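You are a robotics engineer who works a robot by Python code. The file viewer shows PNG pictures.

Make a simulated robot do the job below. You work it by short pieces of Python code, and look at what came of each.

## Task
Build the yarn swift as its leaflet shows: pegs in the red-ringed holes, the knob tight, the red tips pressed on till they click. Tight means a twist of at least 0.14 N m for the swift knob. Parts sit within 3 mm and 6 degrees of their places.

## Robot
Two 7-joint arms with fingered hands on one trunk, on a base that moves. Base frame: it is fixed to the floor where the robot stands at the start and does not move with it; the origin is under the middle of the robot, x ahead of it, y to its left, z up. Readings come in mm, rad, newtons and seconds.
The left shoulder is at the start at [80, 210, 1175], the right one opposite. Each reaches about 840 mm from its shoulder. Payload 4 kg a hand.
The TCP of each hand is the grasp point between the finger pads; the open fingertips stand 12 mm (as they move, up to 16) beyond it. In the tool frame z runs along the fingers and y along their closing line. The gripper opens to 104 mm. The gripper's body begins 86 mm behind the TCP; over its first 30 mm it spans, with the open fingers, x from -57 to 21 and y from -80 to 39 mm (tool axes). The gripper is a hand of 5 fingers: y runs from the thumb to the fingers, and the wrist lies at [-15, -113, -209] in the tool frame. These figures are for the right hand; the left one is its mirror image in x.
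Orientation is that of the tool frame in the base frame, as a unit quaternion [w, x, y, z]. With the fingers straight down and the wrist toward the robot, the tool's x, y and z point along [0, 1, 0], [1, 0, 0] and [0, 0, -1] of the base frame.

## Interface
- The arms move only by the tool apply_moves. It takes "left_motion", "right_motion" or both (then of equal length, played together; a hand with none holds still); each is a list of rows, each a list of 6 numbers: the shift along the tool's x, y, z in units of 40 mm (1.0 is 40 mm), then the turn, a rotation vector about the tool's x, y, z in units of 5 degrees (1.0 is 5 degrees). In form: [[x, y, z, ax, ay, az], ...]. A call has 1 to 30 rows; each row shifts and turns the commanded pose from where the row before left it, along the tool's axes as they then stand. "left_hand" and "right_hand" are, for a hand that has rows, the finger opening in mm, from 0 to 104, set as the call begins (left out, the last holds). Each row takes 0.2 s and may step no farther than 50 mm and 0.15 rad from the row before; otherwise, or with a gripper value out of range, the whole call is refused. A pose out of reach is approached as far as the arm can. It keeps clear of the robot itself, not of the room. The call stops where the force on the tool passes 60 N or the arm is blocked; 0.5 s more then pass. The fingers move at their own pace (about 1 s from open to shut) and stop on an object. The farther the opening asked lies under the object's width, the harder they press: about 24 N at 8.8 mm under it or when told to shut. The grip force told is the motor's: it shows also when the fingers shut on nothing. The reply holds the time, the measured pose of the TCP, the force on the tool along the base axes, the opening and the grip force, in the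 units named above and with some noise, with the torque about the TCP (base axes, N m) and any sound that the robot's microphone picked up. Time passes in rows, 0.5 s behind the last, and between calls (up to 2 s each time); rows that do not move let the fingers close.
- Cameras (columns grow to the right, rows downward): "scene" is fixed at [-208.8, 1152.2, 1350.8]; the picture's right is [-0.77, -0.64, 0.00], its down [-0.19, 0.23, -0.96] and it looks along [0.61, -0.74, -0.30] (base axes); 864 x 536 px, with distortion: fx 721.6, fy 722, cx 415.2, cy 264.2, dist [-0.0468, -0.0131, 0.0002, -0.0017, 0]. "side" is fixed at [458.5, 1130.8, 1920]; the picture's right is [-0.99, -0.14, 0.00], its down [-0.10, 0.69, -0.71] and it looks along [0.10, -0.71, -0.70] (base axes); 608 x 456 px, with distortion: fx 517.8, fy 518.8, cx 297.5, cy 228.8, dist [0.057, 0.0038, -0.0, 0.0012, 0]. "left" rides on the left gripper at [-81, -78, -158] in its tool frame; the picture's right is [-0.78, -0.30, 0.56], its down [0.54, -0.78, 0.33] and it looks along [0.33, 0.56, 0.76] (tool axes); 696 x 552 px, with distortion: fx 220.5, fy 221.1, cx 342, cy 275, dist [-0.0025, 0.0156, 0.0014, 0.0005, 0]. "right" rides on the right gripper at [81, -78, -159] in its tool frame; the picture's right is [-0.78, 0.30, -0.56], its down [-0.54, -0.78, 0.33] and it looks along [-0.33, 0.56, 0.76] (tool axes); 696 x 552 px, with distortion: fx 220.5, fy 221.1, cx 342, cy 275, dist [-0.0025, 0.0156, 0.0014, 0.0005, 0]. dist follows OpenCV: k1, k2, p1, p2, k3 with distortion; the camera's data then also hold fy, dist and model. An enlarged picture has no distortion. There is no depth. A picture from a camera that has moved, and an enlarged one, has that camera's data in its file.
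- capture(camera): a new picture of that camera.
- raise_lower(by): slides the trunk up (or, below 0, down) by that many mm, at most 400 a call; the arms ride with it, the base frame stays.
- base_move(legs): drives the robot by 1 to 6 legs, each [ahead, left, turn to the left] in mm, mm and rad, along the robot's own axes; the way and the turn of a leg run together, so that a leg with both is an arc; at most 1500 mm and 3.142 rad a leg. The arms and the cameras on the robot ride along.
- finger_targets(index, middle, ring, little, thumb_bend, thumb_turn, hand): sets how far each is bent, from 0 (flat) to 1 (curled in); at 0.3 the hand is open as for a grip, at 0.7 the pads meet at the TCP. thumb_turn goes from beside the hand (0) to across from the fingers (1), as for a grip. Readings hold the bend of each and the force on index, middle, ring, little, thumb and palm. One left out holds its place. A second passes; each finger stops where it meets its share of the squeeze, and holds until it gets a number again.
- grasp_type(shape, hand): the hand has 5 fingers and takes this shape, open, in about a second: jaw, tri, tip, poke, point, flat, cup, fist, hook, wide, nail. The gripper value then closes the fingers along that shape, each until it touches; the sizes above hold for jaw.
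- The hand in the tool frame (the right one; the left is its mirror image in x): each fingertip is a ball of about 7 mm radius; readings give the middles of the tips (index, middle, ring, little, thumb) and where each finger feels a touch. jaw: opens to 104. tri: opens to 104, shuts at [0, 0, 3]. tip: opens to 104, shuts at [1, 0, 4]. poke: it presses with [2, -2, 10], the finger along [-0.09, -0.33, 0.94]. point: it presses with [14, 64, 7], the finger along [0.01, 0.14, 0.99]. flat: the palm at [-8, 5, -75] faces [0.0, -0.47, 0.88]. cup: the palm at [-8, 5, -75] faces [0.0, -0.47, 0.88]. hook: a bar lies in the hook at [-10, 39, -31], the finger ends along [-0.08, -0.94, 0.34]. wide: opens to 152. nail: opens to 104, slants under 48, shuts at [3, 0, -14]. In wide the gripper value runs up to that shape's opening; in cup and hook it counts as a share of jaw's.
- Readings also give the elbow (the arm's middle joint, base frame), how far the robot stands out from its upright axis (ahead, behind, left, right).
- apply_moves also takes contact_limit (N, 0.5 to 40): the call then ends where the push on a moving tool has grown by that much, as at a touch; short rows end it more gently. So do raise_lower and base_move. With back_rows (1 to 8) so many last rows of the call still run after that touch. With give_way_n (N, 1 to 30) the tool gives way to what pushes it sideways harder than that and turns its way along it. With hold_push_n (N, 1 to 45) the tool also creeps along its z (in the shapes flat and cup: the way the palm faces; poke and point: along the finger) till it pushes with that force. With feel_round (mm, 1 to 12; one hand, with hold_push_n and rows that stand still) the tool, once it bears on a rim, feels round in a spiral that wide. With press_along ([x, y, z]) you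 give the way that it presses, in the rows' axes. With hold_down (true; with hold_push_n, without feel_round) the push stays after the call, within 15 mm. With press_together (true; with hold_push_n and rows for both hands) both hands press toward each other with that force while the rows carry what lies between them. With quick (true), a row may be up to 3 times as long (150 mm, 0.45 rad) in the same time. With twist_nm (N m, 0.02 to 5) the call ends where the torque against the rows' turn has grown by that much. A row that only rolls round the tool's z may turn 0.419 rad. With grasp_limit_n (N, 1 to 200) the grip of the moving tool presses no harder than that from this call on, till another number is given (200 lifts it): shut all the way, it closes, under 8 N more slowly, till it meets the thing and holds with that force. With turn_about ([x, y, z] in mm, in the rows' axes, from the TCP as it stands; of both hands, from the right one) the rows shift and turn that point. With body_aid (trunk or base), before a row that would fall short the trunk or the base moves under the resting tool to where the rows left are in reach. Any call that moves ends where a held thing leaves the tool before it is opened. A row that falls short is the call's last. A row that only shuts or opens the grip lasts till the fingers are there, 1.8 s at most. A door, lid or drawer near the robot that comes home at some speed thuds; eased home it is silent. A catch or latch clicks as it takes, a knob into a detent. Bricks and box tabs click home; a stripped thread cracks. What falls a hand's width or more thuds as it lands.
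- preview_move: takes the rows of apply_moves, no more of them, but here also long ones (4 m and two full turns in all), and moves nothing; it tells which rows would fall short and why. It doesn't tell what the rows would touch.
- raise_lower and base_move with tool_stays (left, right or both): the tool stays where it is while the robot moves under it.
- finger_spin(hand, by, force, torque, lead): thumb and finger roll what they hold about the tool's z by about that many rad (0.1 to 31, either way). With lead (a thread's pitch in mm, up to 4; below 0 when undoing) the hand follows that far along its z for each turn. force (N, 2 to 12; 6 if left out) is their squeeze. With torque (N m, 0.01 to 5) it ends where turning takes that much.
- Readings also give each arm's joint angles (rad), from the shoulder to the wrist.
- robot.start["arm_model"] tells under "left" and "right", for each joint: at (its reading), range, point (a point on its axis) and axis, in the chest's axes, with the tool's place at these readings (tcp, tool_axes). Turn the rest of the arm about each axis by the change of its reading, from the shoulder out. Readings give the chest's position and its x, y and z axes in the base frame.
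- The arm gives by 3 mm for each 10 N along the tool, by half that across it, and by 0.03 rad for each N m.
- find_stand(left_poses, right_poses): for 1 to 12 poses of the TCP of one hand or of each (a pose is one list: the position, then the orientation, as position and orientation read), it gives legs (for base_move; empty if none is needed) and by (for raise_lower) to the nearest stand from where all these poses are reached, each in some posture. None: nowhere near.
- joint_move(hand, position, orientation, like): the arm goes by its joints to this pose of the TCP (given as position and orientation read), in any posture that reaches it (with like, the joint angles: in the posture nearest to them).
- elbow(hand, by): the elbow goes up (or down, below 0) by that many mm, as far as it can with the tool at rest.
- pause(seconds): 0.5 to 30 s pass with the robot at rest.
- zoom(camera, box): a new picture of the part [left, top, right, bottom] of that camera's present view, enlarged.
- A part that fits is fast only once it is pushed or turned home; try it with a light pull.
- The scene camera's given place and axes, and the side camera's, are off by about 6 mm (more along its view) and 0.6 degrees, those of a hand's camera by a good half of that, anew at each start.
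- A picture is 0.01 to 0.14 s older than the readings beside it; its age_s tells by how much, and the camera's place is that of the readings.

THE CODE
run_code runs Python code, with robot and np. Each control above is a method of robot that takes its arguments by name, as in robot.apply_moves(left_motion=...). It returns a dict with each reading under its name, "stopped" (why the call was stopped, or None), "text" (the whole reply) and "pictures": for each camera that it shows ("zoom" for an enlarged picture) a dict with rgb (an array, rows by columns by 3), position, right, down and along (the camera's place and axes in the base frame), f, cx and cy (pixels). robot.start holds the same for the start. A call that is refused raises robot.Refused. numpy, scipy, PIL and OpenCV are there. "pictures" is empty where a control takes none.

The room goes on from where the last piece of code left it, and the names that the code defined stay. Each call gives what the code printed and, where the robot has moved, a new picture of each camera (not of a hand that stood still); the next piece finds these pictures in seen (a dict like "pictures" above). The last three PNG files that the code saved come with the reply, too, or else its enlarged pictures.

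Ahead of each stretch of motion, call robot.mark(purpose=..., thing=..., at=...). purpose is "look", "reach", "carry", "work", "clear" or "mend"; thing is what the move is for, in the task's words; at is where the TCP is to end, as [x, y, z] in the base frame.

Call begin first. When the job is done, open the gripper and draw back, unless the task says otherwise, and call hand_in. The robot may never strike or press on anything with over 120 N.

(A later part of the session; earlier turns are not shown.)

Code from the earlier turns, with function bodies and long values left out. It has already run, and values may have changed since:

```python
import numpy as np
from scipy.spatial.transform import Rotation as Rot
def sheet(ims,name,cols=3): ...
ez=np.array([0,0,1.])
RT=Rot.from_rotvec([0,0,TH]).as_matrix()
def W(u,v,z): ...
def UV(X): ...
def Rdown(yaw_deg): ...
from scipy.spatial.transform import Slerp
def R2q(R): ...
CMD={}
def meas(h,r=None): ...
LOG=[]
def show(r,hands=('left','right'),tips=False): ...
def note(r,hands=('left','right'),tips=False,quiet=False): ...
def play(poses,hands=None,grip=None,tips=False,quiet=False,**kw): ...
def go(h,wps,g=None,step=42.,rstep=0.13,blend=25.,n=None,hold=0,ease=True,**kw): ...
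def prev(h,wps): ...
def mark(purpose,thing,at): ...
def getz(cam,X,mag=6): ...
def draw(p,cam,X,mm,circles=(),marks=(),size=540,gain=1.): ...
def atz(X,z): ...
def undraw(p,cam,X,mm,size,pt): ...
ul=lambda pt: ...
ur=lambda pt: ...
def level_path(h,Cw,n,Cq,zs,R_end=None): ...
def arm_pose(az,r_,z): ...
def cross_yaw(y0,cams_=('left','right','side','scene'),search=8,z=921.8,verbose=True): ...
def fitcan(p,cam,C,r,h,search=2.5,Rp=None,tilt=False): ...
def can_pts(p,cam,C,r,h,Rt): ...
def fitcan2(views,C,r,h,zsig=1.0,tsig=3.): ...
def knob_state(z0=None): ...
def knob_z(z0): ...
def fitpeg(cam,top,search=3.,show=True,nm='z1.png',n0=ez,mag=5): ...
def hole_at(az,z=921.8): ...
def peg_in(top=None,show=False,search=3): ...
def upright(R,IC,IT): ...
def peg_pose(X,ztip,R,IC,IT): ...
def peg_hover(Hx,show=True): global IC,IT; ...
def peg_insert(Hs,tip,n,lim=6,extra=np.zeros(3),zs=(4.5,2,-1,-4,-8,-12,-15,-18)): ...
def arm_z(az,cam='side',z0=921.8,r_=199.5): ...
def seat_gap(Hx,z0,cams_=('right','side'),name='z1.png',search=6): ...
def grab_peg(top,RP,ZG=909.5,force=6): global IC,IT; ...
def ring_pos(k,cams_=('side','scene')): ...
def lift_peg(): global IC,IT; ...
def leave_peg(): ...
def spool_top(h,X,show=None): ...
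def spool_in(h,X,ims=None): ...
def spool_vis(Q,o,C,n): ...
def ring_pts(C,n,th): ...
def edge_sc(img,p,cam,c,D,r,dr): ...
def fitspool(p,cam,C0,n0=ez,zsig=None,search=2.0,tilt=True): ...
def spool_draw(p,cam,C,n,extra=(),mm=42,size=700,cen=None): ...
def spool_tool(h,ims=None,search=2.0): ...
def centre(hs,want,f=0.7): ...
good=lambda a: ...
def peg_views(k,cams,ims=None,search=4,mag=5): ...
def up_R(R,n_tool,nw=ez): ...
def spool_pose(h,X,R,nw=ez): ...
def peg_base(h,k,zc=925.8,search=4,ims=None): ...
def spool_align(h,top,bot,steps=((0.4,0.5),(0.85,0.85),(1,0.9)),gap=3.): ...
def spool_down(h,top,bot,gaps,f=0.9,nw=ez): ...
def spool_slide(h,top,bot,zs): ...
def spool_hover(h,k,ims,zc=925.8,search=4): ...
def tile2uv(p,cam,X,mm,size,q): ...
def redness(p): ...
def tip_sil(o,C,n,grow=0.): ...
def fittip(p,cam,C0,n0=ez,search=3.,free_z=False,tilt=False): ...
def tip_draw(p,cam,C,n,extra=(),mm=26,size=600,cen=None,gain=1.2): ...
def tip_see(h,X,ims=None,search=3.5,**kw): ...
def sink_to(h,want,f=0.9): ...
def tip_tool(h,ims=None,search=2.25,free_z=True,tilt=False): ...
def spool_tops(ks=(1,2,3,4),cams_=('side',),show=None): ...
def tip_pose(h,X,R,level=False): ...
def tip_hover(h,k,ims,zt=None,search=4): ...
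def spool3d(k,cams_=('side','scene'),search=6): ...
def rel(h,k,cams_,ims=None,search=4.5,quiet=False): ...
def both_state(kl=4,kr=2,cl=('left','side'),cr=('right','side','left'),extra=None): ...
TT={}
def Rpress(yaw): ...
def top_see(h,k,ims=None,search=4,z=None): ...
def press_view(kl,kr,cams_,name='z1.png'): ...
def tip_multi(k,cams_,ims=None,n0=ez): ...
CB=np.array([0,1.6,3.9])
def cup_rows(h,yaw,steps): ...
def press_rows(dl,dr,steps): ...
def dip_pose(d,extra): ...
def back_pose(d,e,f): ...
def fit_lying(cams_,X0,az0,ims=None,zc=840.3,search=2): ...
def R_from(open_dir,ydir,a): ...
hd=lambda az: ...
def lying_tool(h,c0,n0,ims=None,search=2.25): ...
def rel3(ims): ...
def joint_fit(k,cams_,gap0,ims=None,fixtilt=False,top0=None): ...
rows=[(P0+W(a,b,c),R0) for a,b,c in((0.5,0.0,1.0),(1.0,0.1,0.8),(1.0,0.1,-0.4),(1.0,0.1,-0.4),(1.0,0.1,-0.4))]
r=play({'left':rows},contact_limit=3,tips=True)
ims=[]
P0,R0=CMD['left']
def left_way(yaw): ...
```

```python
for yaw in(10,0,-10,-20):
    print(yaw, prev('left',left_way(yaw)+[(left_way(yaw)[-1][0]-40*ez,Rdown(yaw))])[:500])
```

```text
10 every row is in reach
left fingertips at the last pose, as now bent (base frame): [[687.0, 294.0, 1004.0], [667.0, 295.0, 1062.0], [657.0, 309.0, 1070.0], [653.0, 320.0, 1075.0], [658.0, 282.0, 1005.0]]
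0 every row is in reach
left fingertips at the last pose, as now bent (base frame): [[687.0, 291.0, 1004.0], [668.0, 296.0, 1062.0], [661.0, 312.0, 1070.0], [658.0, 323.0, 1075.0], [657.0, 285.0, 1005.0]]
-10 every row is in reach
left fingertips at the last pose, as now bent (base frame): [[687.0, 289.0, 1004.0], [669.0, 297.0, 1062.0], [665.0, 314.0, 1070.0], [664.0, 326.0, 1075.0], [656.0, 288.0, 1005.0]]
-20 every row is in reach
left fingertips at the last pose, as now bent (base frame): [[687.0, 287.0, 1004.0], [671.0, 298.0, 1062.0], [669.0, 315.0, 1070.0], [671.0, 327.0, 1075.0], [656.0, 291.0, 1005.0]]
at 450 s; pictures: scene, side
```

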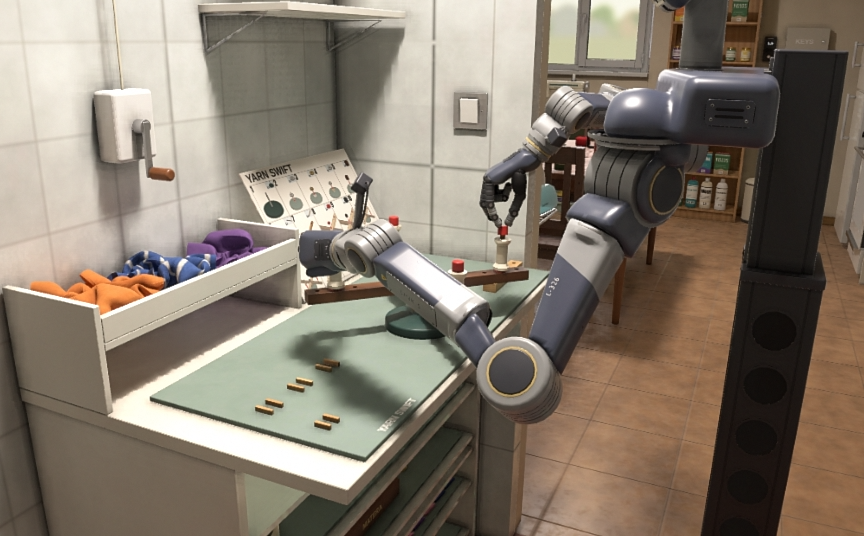

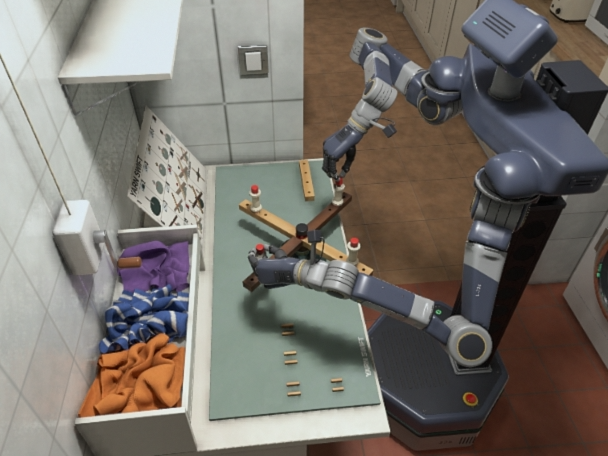

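```python
P0,R0=CMD['left']
mark('clear','red tip',P0)
r=play({'left':[(P0,R0)]},grip={'left':38},tips=True)
show(r,('right',))
ims=[]; x=joint_fit(3,('right','side','left'),9,ims,arcs={'left':(-30,70)})
x=joint_fit(1,('right','side','scene'),8.5,ims)
sheet(ims,'z1.png')
```

```text
* left_mean force : [0.23, -0.06, 0.17]
  * right_mean force : [-0.07, -0.13, 0.69]
  * left joints allow a turn about the tool's z of : [0.175, -2.793]
left t=451.2 uvz=[ 725.55  125.29 1003.5 ] yaw=18.2 tilt=[ 16.26 -51.82] err=[-1.07 -1.04  1.72] rerr=[0.14 0.18 0.19]
   F=[-0.03  0.32  0.6 ] M=[-0.007, 0.012, 0.0] gap=38.6 grip=0.1 ff=[0.0, 0.0, 0.1, 0.1, 0.1, 0.0] elbow=[293. 385. 949.] q=[ 1.02  0.74 -1.19  1.67  1.14 -0.66  1.  ] chest z=1176.0
   tips [[-0.4, 26.0, 3.3], [9.5, -3.1, -47.7], [25.4, -5.5, -56.0], [36.2, -7.5, -63.1], [0.5, -27.3, 3.4]] bend [0.55, 0.93, 0.96, 0.97, 0.56, 1.0]
  * left_mean force : [0.23, -0.06, 0.17]
  * right_mean force : [-0.07, -0.13, 0.69]
  * left joints allow a turn about the tool's z of : [0.175, -2.793]
right t=451.2 uvz=[ 495.83 -115.62 1021.5 ] yaw=19.8 tilt=[-0.22 -0.42] err=[ 0.63  2.06 -1.7 ] rerr=[ 0.  0. -0.]
   F=[ 0.17 -0.14  0.9 ] M=[-0.003, 0.032, 0.03] gap=4.3 grip=0.0 ff=[0.2, 0.0, 0.0, 0.0, 0.2, 0.1] elbow=[ 360. -466. 1216.] q=[ 0.96  1.72 -1.31  2.34  1.29 -1.34  1.1 ] chest z=1176.0
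right spool [726.5 120.9 986.9] 2.16
side spool [725.8 119.4 986.9] 1.61
left spool [720.4 126.7 986.9] 1.69
3 bottom off [-0.37  0.26] gap 9.67 tilt deg [-1.9 -1.2] score 0.22
right spool [ 494.3 -113.6  986.9] 2.84
side spool [ 493.8 -114.4  986.9] 1.87
scene spool [ 492.9 -112.6  986.9] 1.57
1 bottom off [ 0.2  -0.38] gap 8.81 tilt deg [ 4.9 -8. ] score 0.18
at 451 s; pictures: scene, left, side, z1.png
```

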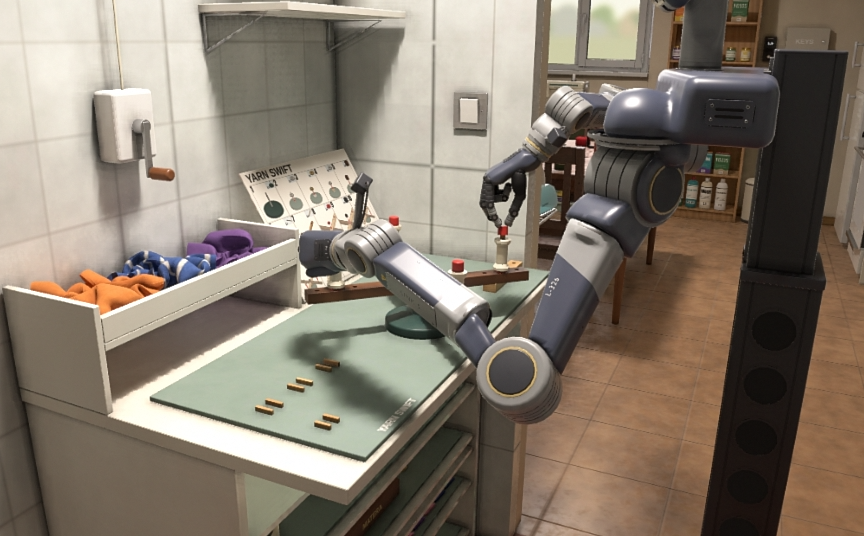

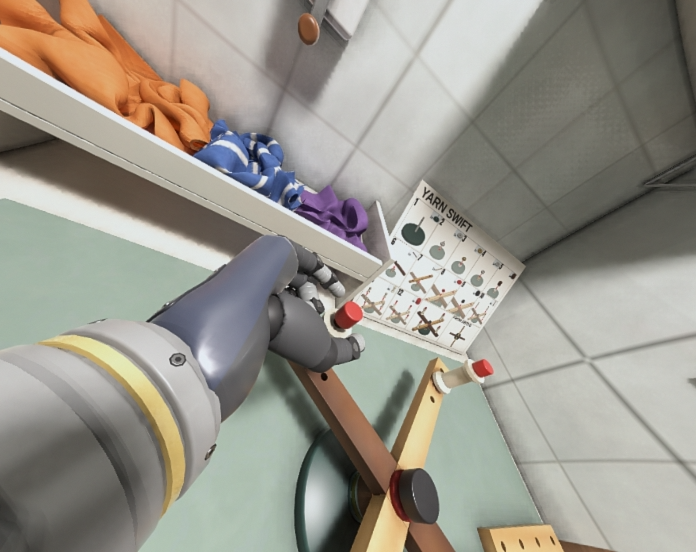

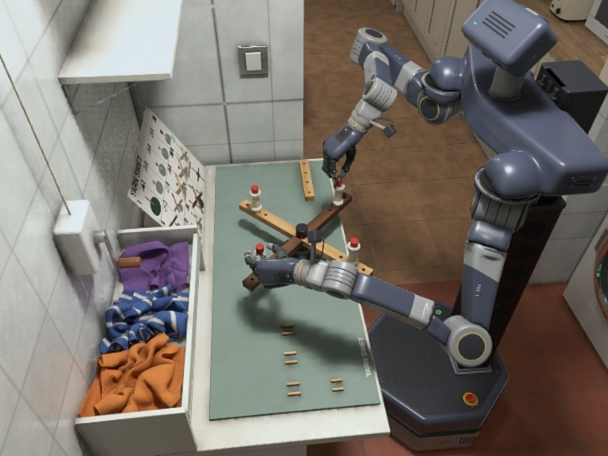

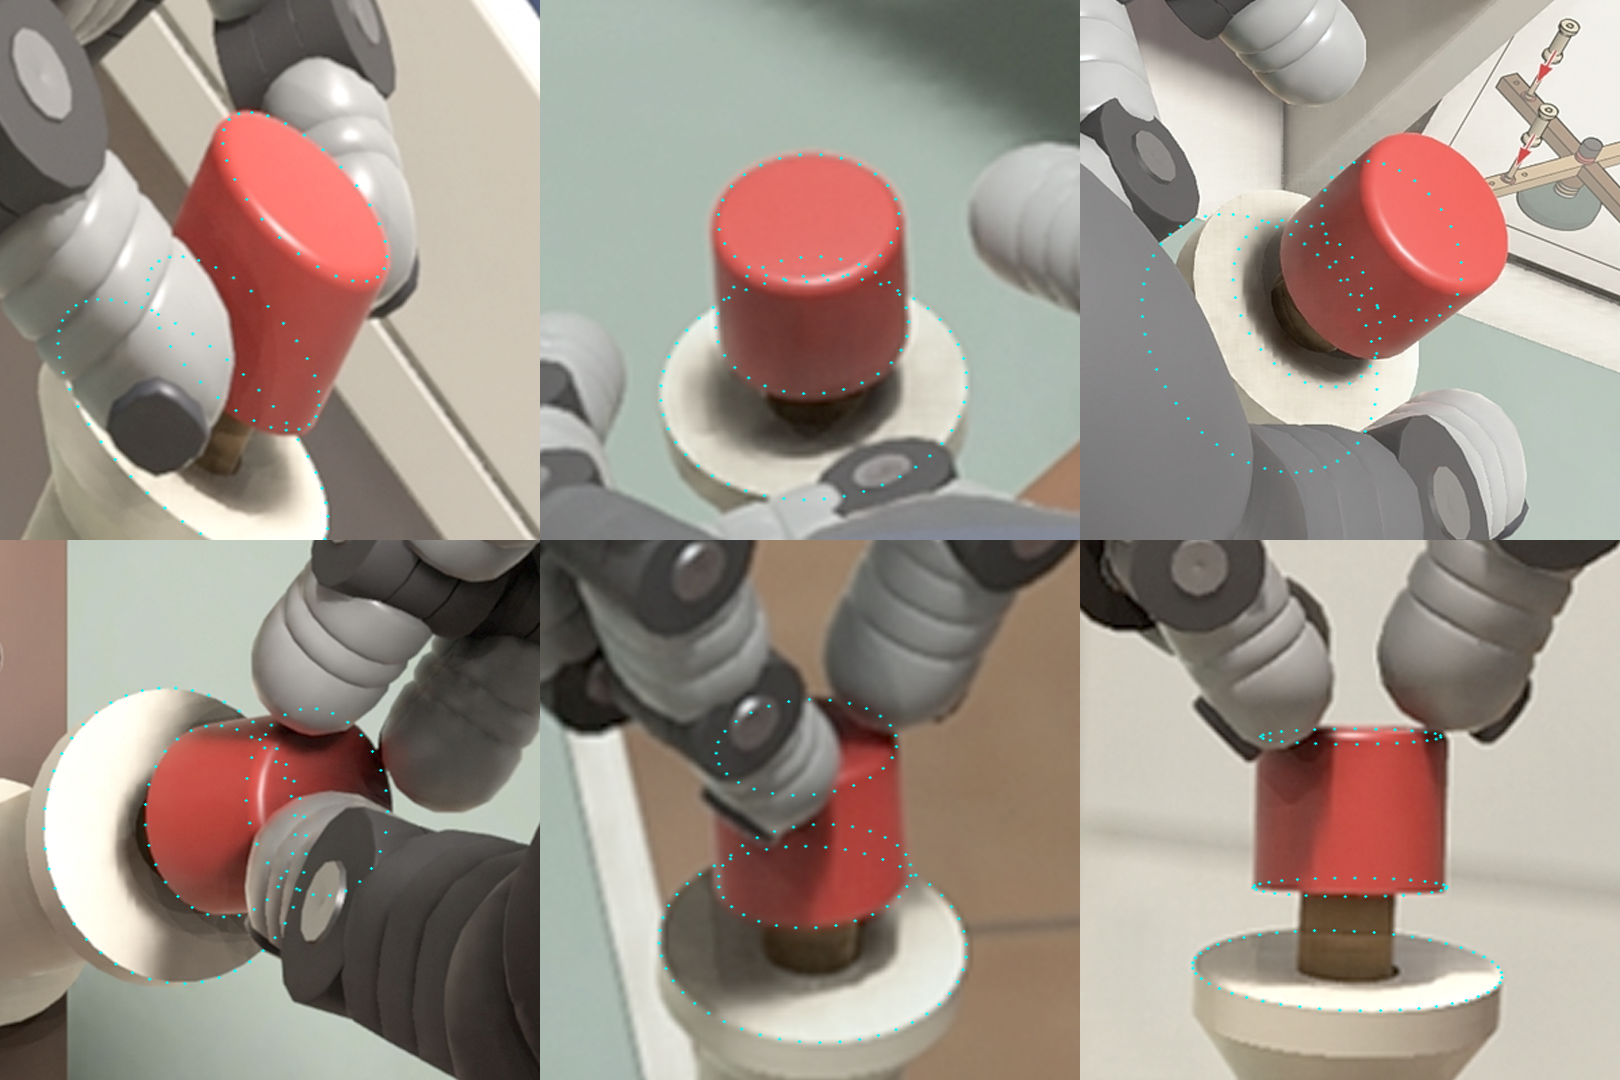

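```python
P0,R0=CMD['left']; TT[3]=W(725.3,120.5,1012.6)
wps=left_way(-12)
mark('reach','red tip',wps[-1][0])
r=go('left',wps,step=30,rstep=0.135,blend=10,contact_limit=None) if False else go('left',wps,step=30,rstep=0.135,blend=10)
r=note(robot.grasp_type(shape='tri',hand='left'),('left',),tips=True)
ims=[]; C=top_see('left',3,ims); print(UV(C))
x=joint_fit(3,('right','side','scene'),9,ims)
sheet(ims,'z1.png',cols=2)
```

```text
* left joints allow a turn about the tool's z of : [1.92, -2.094]
left t=454.1 uvz=[ 722.15  121.91 1048.3 ] yaw=-12.0 tilt=[ 0.16 -0.04] err=[-1.59  1.07  1.3 ] rerr=[-0.04 -0.16  0.04]
   F=[0.24 0.15 0.4 ] M=[0.007, 0.029, -0.02] gap=38.9 grip=0.1 ff=[0.0, 0.0, 0.1, 0.0, 0.1, 0.0] elbow=[ 444.  396. 1178.] q=[ 0.61  1.6  -1.31  1.49  1.18 -1.32  0.67] chest z=1176.4
left t=455.0 uvz=[ 722.27  121.57 1048.  ] yaw=-12.0 tilt=[ 0.22 -0.13] err=[-1.47  0.73  1.  ] rerr=[-0.13 -0.22  0.04]
   F=[-0.36 -1.04  0.  ] M=[-0.007, 0.012, -0.01] gap=94.4 grip=0.1 ff=[0.0, 0.0, 0.0, 0.0, 0.1, 0.0] elbow=[ 444.  396. 1178.] q=[ 0.61  1.6  -1.31  1.49  1.18 -1.32  0.67] chest z=1176.4
   tips [[-8.6, 58.0, 3.4], [9.2, 51.7, 4.3], [25.0, -6.5, -54.8], [36.2, -8.3, -61.4], [0.3, -58.4, 1.6]] bend [0.3, 0.35, 0.95, 0.96, 0.35, 0.98]
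left top [ 725.54  120.69 1012.6 ] in tool [-0.13  3.23 35.41] 0.4 | free z [-1.11  2.23 33.34] 0.42
[ 725.54  120.69 1012.6 ]
right spool [727.3 120.3 986.9] 1.39
side spool [726.5 118.8 986.9] 1.72
scene spool [728.4 116.5 986.9] 1.7
3 bottom off [-0.21 -0.32] gap 9.3 tilt deg [-2.8  2.9] score 0.29
at 457 s; pictures: scene, left, side, z1.png
```

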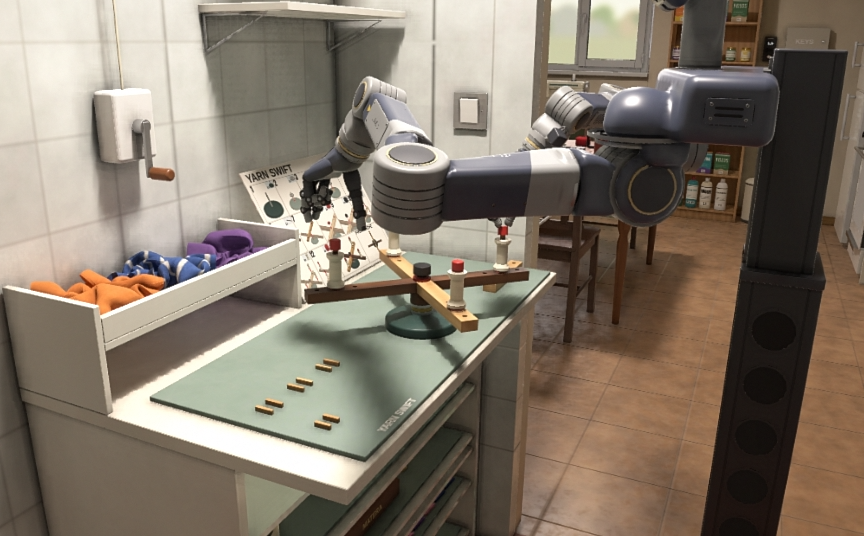

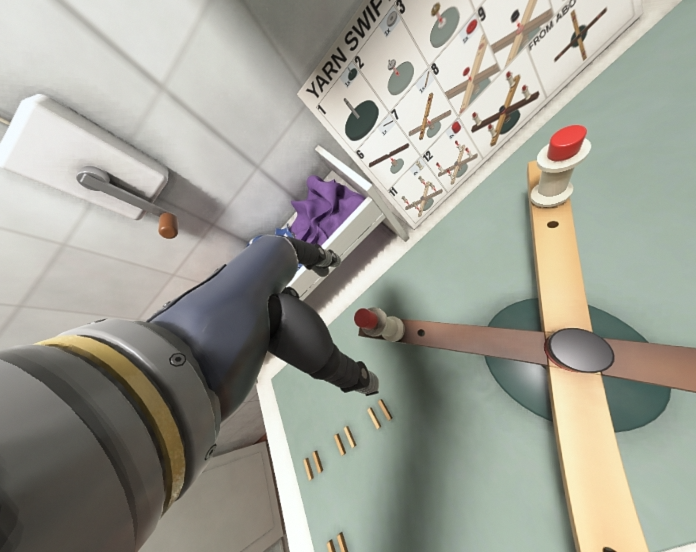

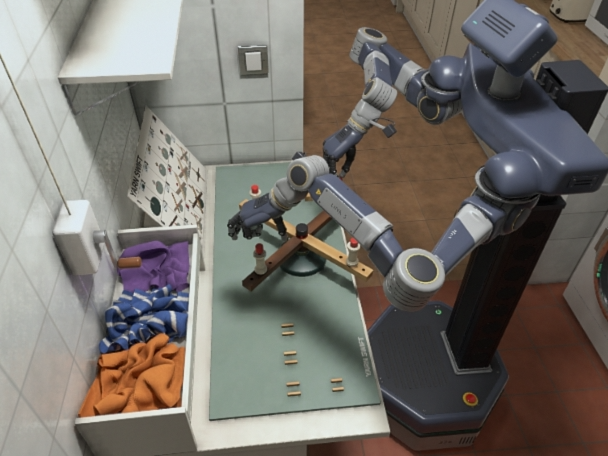

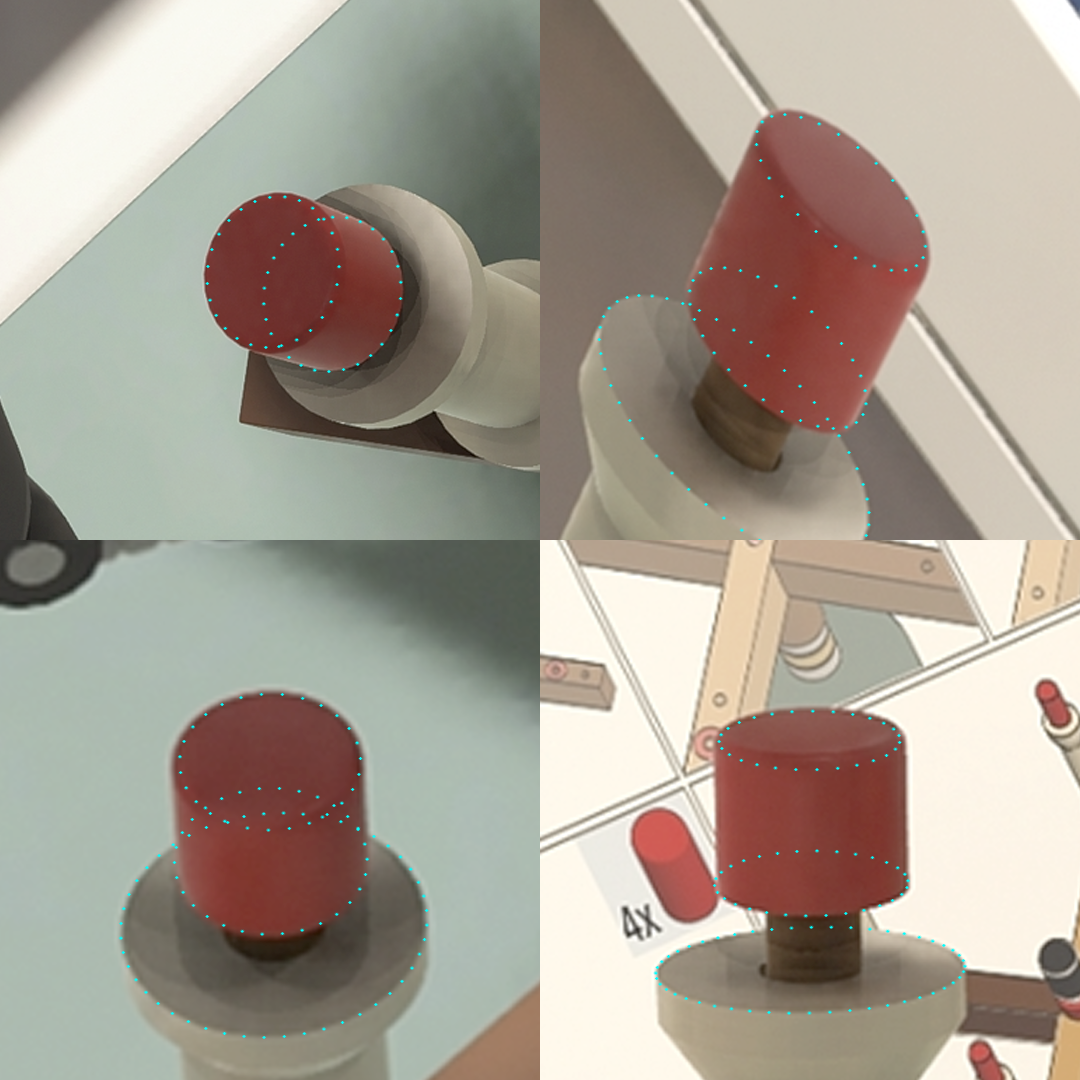

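```python
P0,R0=CMD['left']; d=R0@np.array([0.5,1.2,0.])
mark('reach','red tip',P0+d-24*ez)
rows=[(P0+d*f-z*ez,R0) for f,z in((0.2,1),(0.45,3),(0.7,5.5),(0.9,8.5),(1,11.5),(1,14.5),(1,17),(1,18.5))]
r=play({'left':rows},grip={'left':4},tips=True,grasp_limit_n=10)
TT[3]=W(725.4,120.1,1013.0)
ims=[]; C=top_see('left',3,ims)
for cam in('right','side','scene'):
    X=TT[3]; ims.append(draw(getz(cam,X,6),cam,X,32,size=540,gain=1.4))
sheet(ims,'z1.png',cols=2)
```

```text
* left joints allow a turn about the tool's z of : [1.92, -2.094]
left t=458.8 uvz=[ 724.48  120.51 1030.2 ] yaw=-12.0 tilt=[ 0.22 -0.13] err=[-0.53 -0.56  1.7 ] rerr=[-0.13 -0.22  0.04]
   F=[ 0.05 -0.22 -0.2 ] M=[0.01, 0.039, 0.01] gap=43.9 grip=0.0 ff=[0.0, 0.1, 0.0, 0.0, 0.0, 0.0] elbow=[ 442.  398. 1170.] q=[ 0.61  1.56 -1.33  1.49  1.14 -1.29  0.68] chest z=1176.4
   tips [[-8.5, 28.7, 3.7], [8.7, 27.8, 3.8], [25.0, -6.5, -54.8], [36.2, -8.3, -61.4], [0.5, -27.8, 3.1]] bend [0.53, 0.54, 0.95, 0.96, 0.54, 1.0]
left top [ 726.05  119.55 1013.  ] in tool [-0.59  1.66 17.21] 0.41 | free z [-1.6   0.69 15.34] 0.43
at 460 s; pictures: scene, left, side, z1.png
```

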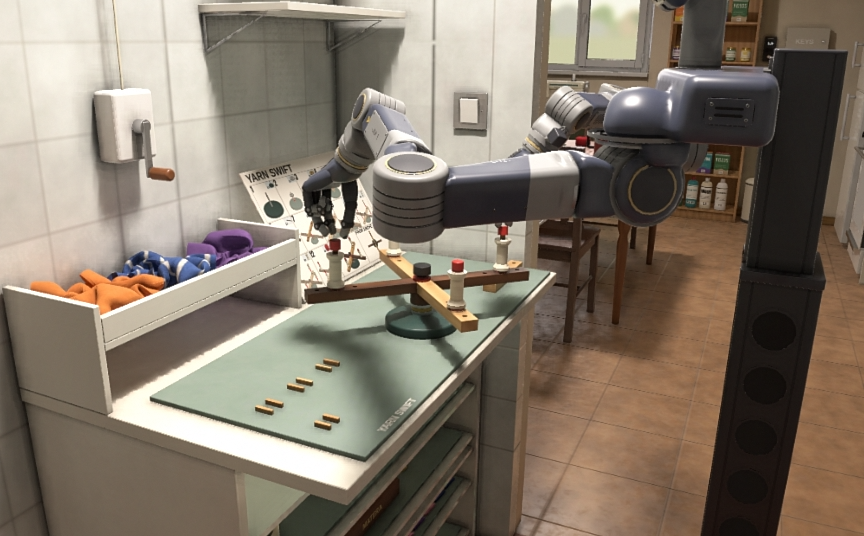

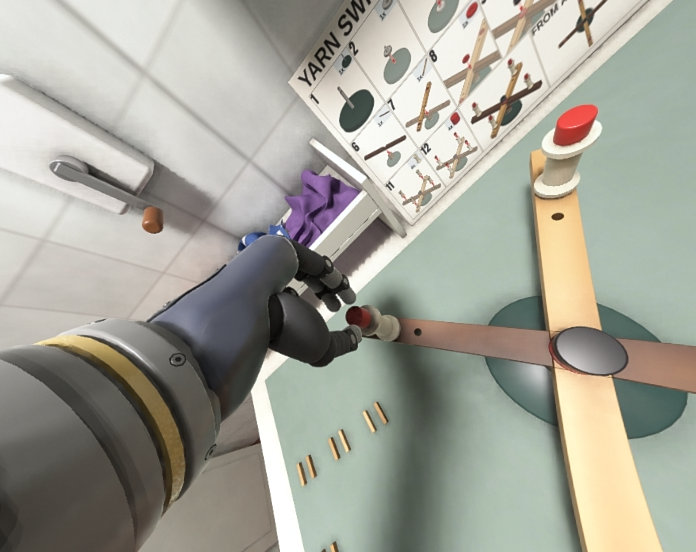

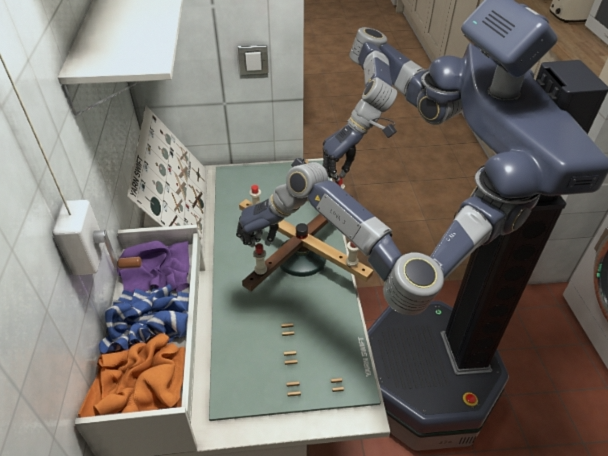

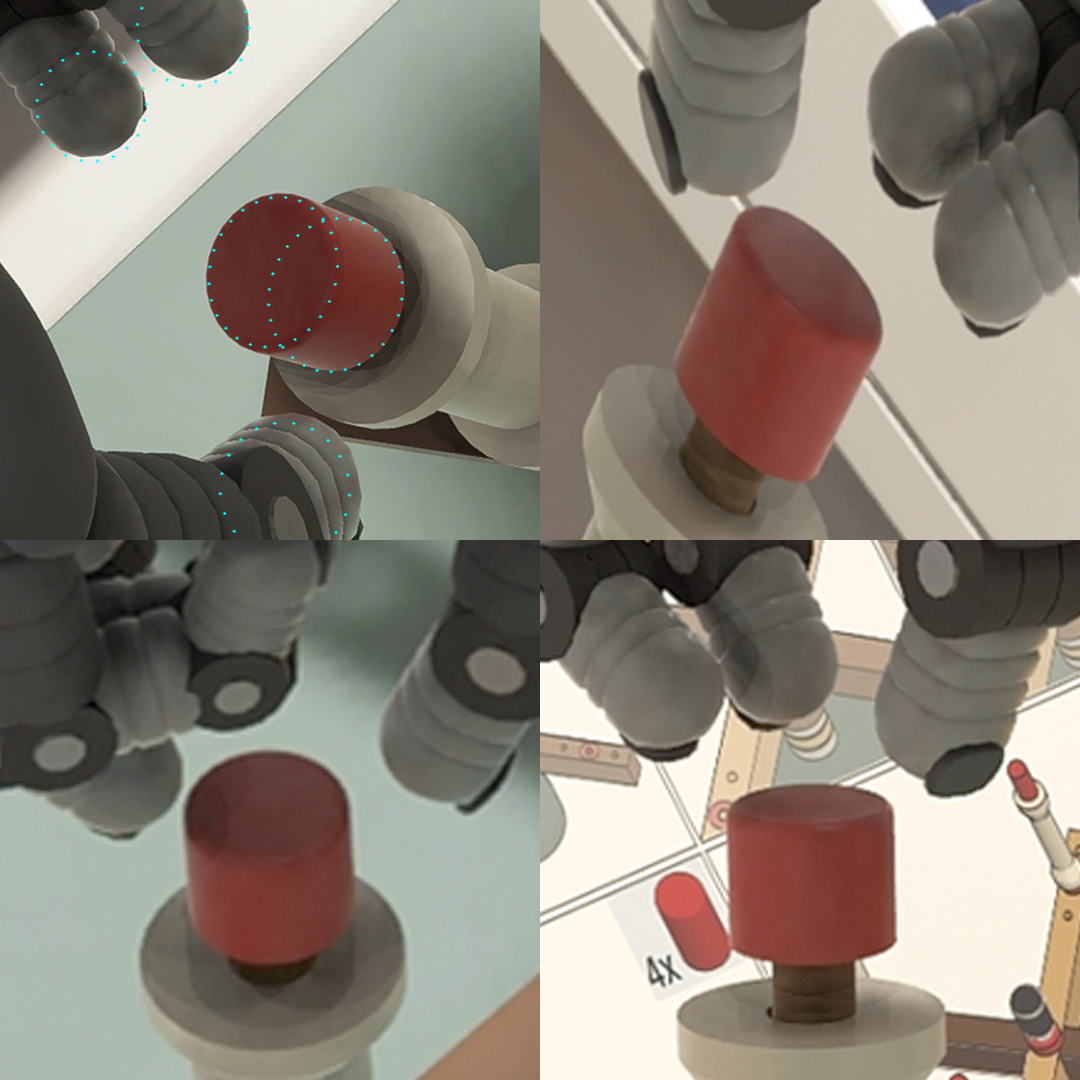

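```python
P0,R0=CMD['left']
r=play({'left':[(P0,R0)]},grip={'left':4},tips=True,grasp_limit_n=200)
ims=[]; C=top_see('left',3,ims)
for cam in('right','side','scene'):
    X=TT[3]; ims.append(draw(getz(cam,X,6),cam,X,32,size=540,gain=1.4))
sheet(ims,'z1.png',cols=2)
x=joint_fit(1,('right','side','scene'),8.5)
```

```text
* left_mean force : [-0.15, 0.04, -0.14]
  * right_mean force : [-0.26, 0.16, 0.18]
  * left joints allow a turn about the tool's z of : [1.92, -2.094]
left t=460.9 uvz=[ 724.24  120.78 1029.7 ] yaw=-12.0 tilt=[ 0.22 -0.13] err=[-0.77 -0.3   1.2 ] rerr=[-0.13 -0.22  0.04]
   F=[ 0.9  0.3 -0.6] M=[-0.002, -0.01, 0.01] gap=5.5 grip=0.1 ff=[0.1, 0.0, 0.0, 0.0, 0.0, 0.0] elbow=[ 441.  396. 1169.] q=[ 0.61  1.56 -1.33  1.5   1.14 -1.29  0.68] chest z=1176.4
   tips [[-8.9, 5.5, 2.9], [8.3, 6.2, 2.8], [25.1, -6.3, -56.9], [35.8, -7.8, -63.2], [0.7, -5.7, 1.3]] bend [0.71, 0.71, 0.96, 0.97, 0.67, 1.0]
left top [ 725.58  119.28 1013.  ] in tool [-1.16  1.55 16.71] 0.19 | free z [-1.03  1.71 17.08] 0.19
right spool [ 494.2 -113.6  986.9] 2.79
side spool [ 493.6 -114.5  986.9] 0.86
scene spool [ 492.7 -112.6  986.9] 1.58
1 bottom off [ 0.21 -0.44] gap 8.81 tilt deg [ 4.9 -7.9] score 0.18
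at 461 s; pictures: scene, left, side, z1.png
```

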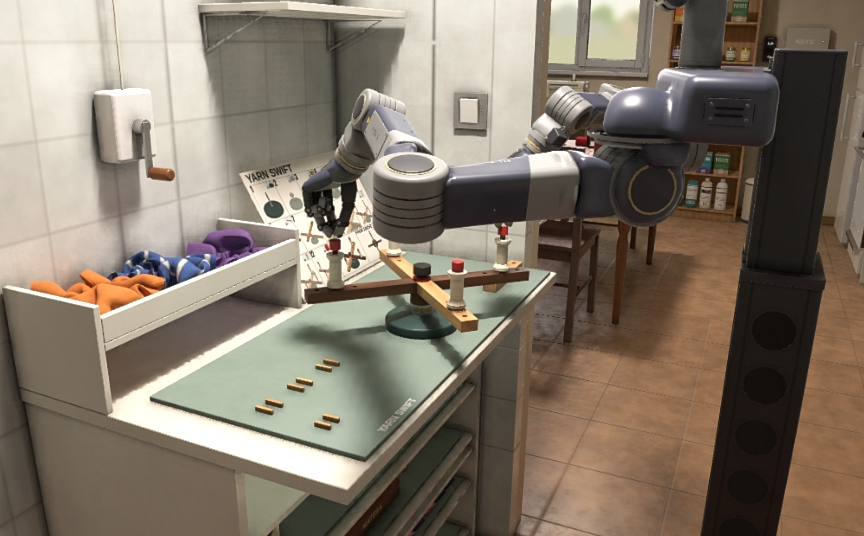

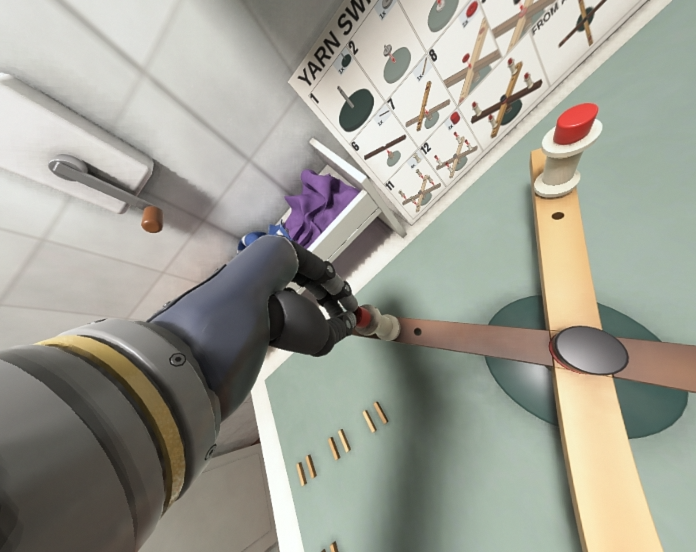

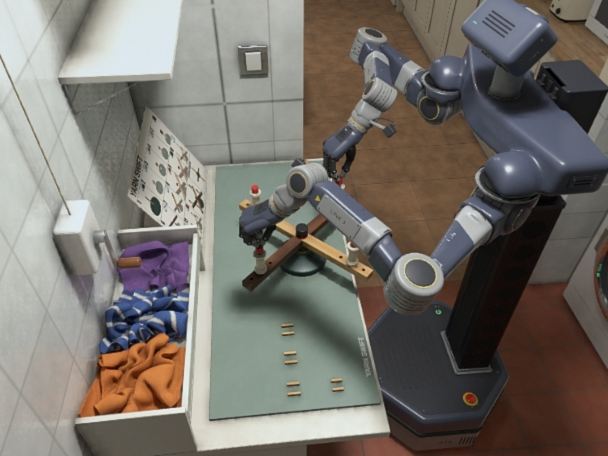

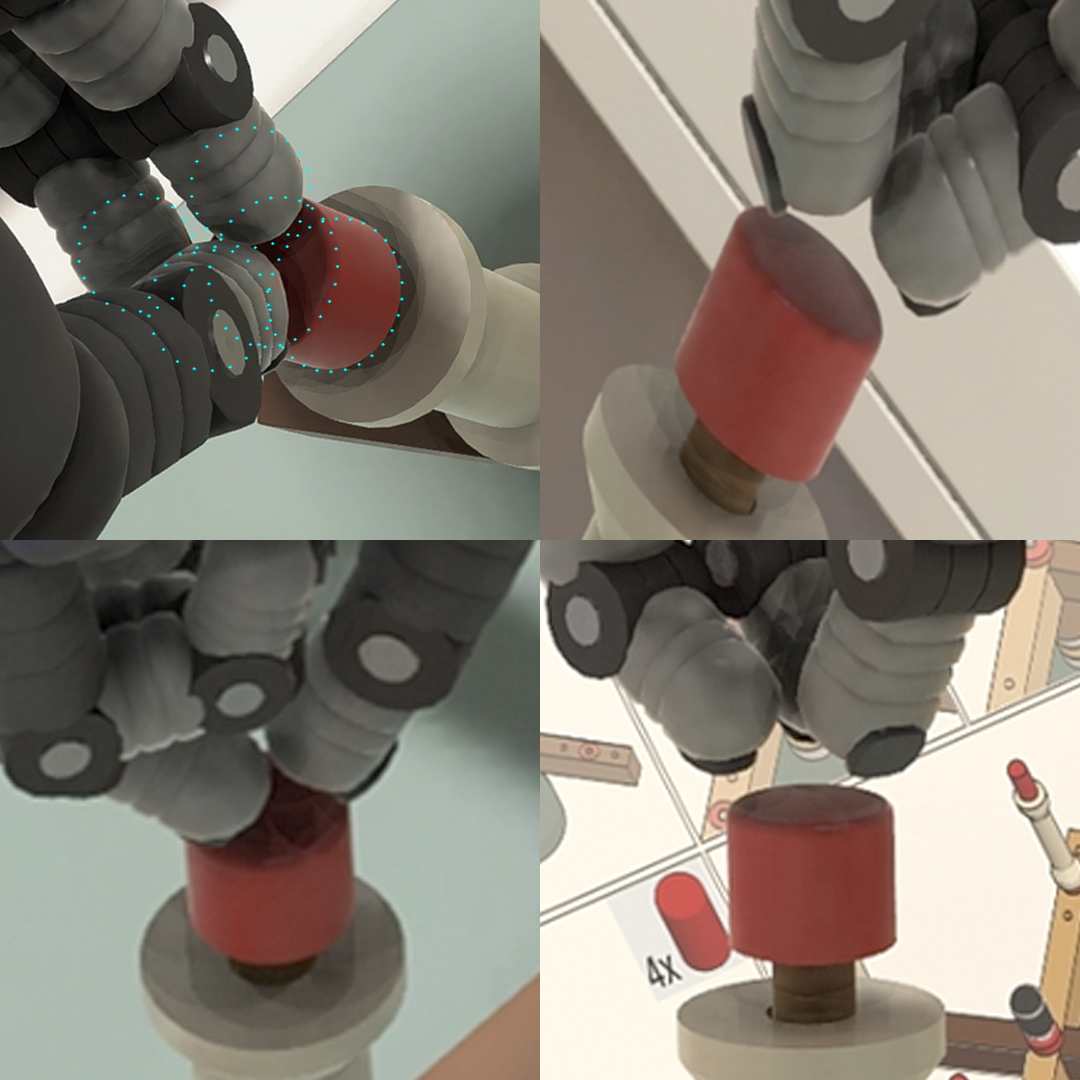

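```python
P0,R0=CMD['left']
mark('reach','red tip',P0-8.5*ez)
rows=[(P0-z*ez,R0) for z in(2.5,4.5,6,7.2,8.2,9,9,9)]
r=play({'left':rows},tips=True,contact_limit=3)
show(r,('right',),True)
ims=[]; x3=joint_fit(3,('right','side','scene'),9,ims); x1=joint_fit(1,('right','side','scene'),8.5,ims)
sheet(ims,'z1.png')
```

```text
STOPPED: stopped in row 8 (left hand): the force on the tool changed by as much as was asked; the commanded pose now lies on the row's line, as far along as the tool got
  * left_mean force : [0.44, 0.32, 2.56]
  * left_touch : [[-5.9, 10.5, 11.7], [6.3, 7.3, 12.0], None, None, None]
  * right_mean force : [0.09, -0.05, 2.27]
  * right_touch : [[5.6, 6.0, 8.6], None, None, None, [1.4, -9.2, 9.5]]
  * left joints allow a turn about the tool's z of : [1.92, -2.094]
  * stopped in row 8 (left hand) : the force on the tool changed by as much as was asked; the commanded pose now lies on the row's line, as far along as the tool got
left t=463.3 uvz=[ 724.65  120.37 1021.8 ] yaw=-12.0 tilt=[ 0.22 -0.13] err=[-0.36 -0.71  2.3 ] rerr=[-0.13 -0.22  0.04]
   F=[ 0.34 -0.29  2.  ] M=[0.01, -0.002, 0.01] gap=6.2 grip=0.0 ff=[0.4, 0.7, 0.0, 0.0, 0.2, 0.1] elbow=[ 441.  393. 1162.] q=[ 0.61  1.54 -1.34  1.5   1.12 -1.28  0.69] chest z=1176.4
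   tips [[-7.6, 8.4, 4.2], [8.2, 9.2, 2.9], [24.8, -7.1, -55.4], [35.9, -8.1, -61.6], [0.6, -10.1, 2.2]] bend [0.68, 0.68, 0.95, 0.96, 0.67, 1.0]
STOPPED: stopped in row 8 (left hand): the force on the tool changed by as much as was asked; the commanded pose now lies on the row's line, as far along as the tool got
  * left_mean force : [0.44, 0.32, 2.56]
  * left_touch : [[-5.9, 10.5, 11.7], [6.3, 7.3, 12.0], None, None, None]
  * right_mean force : [0.09, -0.05, 2.27]
  * right_touch : [[5.6, 6.0, 8.6], None, None, None, [1.4, -9.2, 9.5]]
  * left joints allow a turn about the tool's z of : [1.92, -2.094]
  * stopped in row 8 (left hand) : the force on the tool changed by as much as was asked; the commanded pose now lies on the row's line, as far along as the tool got
right t=463.3 uvz=[ 495.78 -115.82 1021.6 ] yaw=19.8 tilt=[-0.39 -0.26] err=[ 0.58  1.86 -1.6 ] rerr=[ 0.15  0.17 -0.  ]
   F=[ 0.12 -0.34  1.5 ] M=[0.0, -0.041, 0.02] gap=4.2 grip=0.0 ff=[0.5, 0.2, 0.0, 0.1, 0.7, 0.0] elbow=[ 363. -465. 1217.] q=[ 0.96  1.72 -1.32  2.34  1.28 -1.34  1.1 ] chest z=1176.4
   tips [[7.8, 9.6, 4.1], [-8.4, 8.5, 3.7], [-25.3, -7.1, -55.8], [-36.6, -8.2, -61.8], [0.1, -9.6, 3.2]] bend [0.68, 0.68, 0.95, 0.96, 0.69, 1.0]
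right spool [723.1 118.5 986.9] 1.05
side spool [724.2 118.7 986.9] 1.89
scene spool [725.3 117.7 986.9] 1.36
3 bottom off [-0.52 -0.4 ] gap 8.47 tilt deg [6.  1.5] score 0.15
right spool [ 494.6 -113.   986.9] 2.96
side spool [ 493.6 -114.7  986.9] 1.14
scene spool [ 493.8 -114.9  986.9] 1.64
1 bottom off [ 0.42 -0.64] gap 8.75 tilt deg [ 4.3 -7.8] score 0.17
at 463 s; pictures: scene, left, side, z1.png
```

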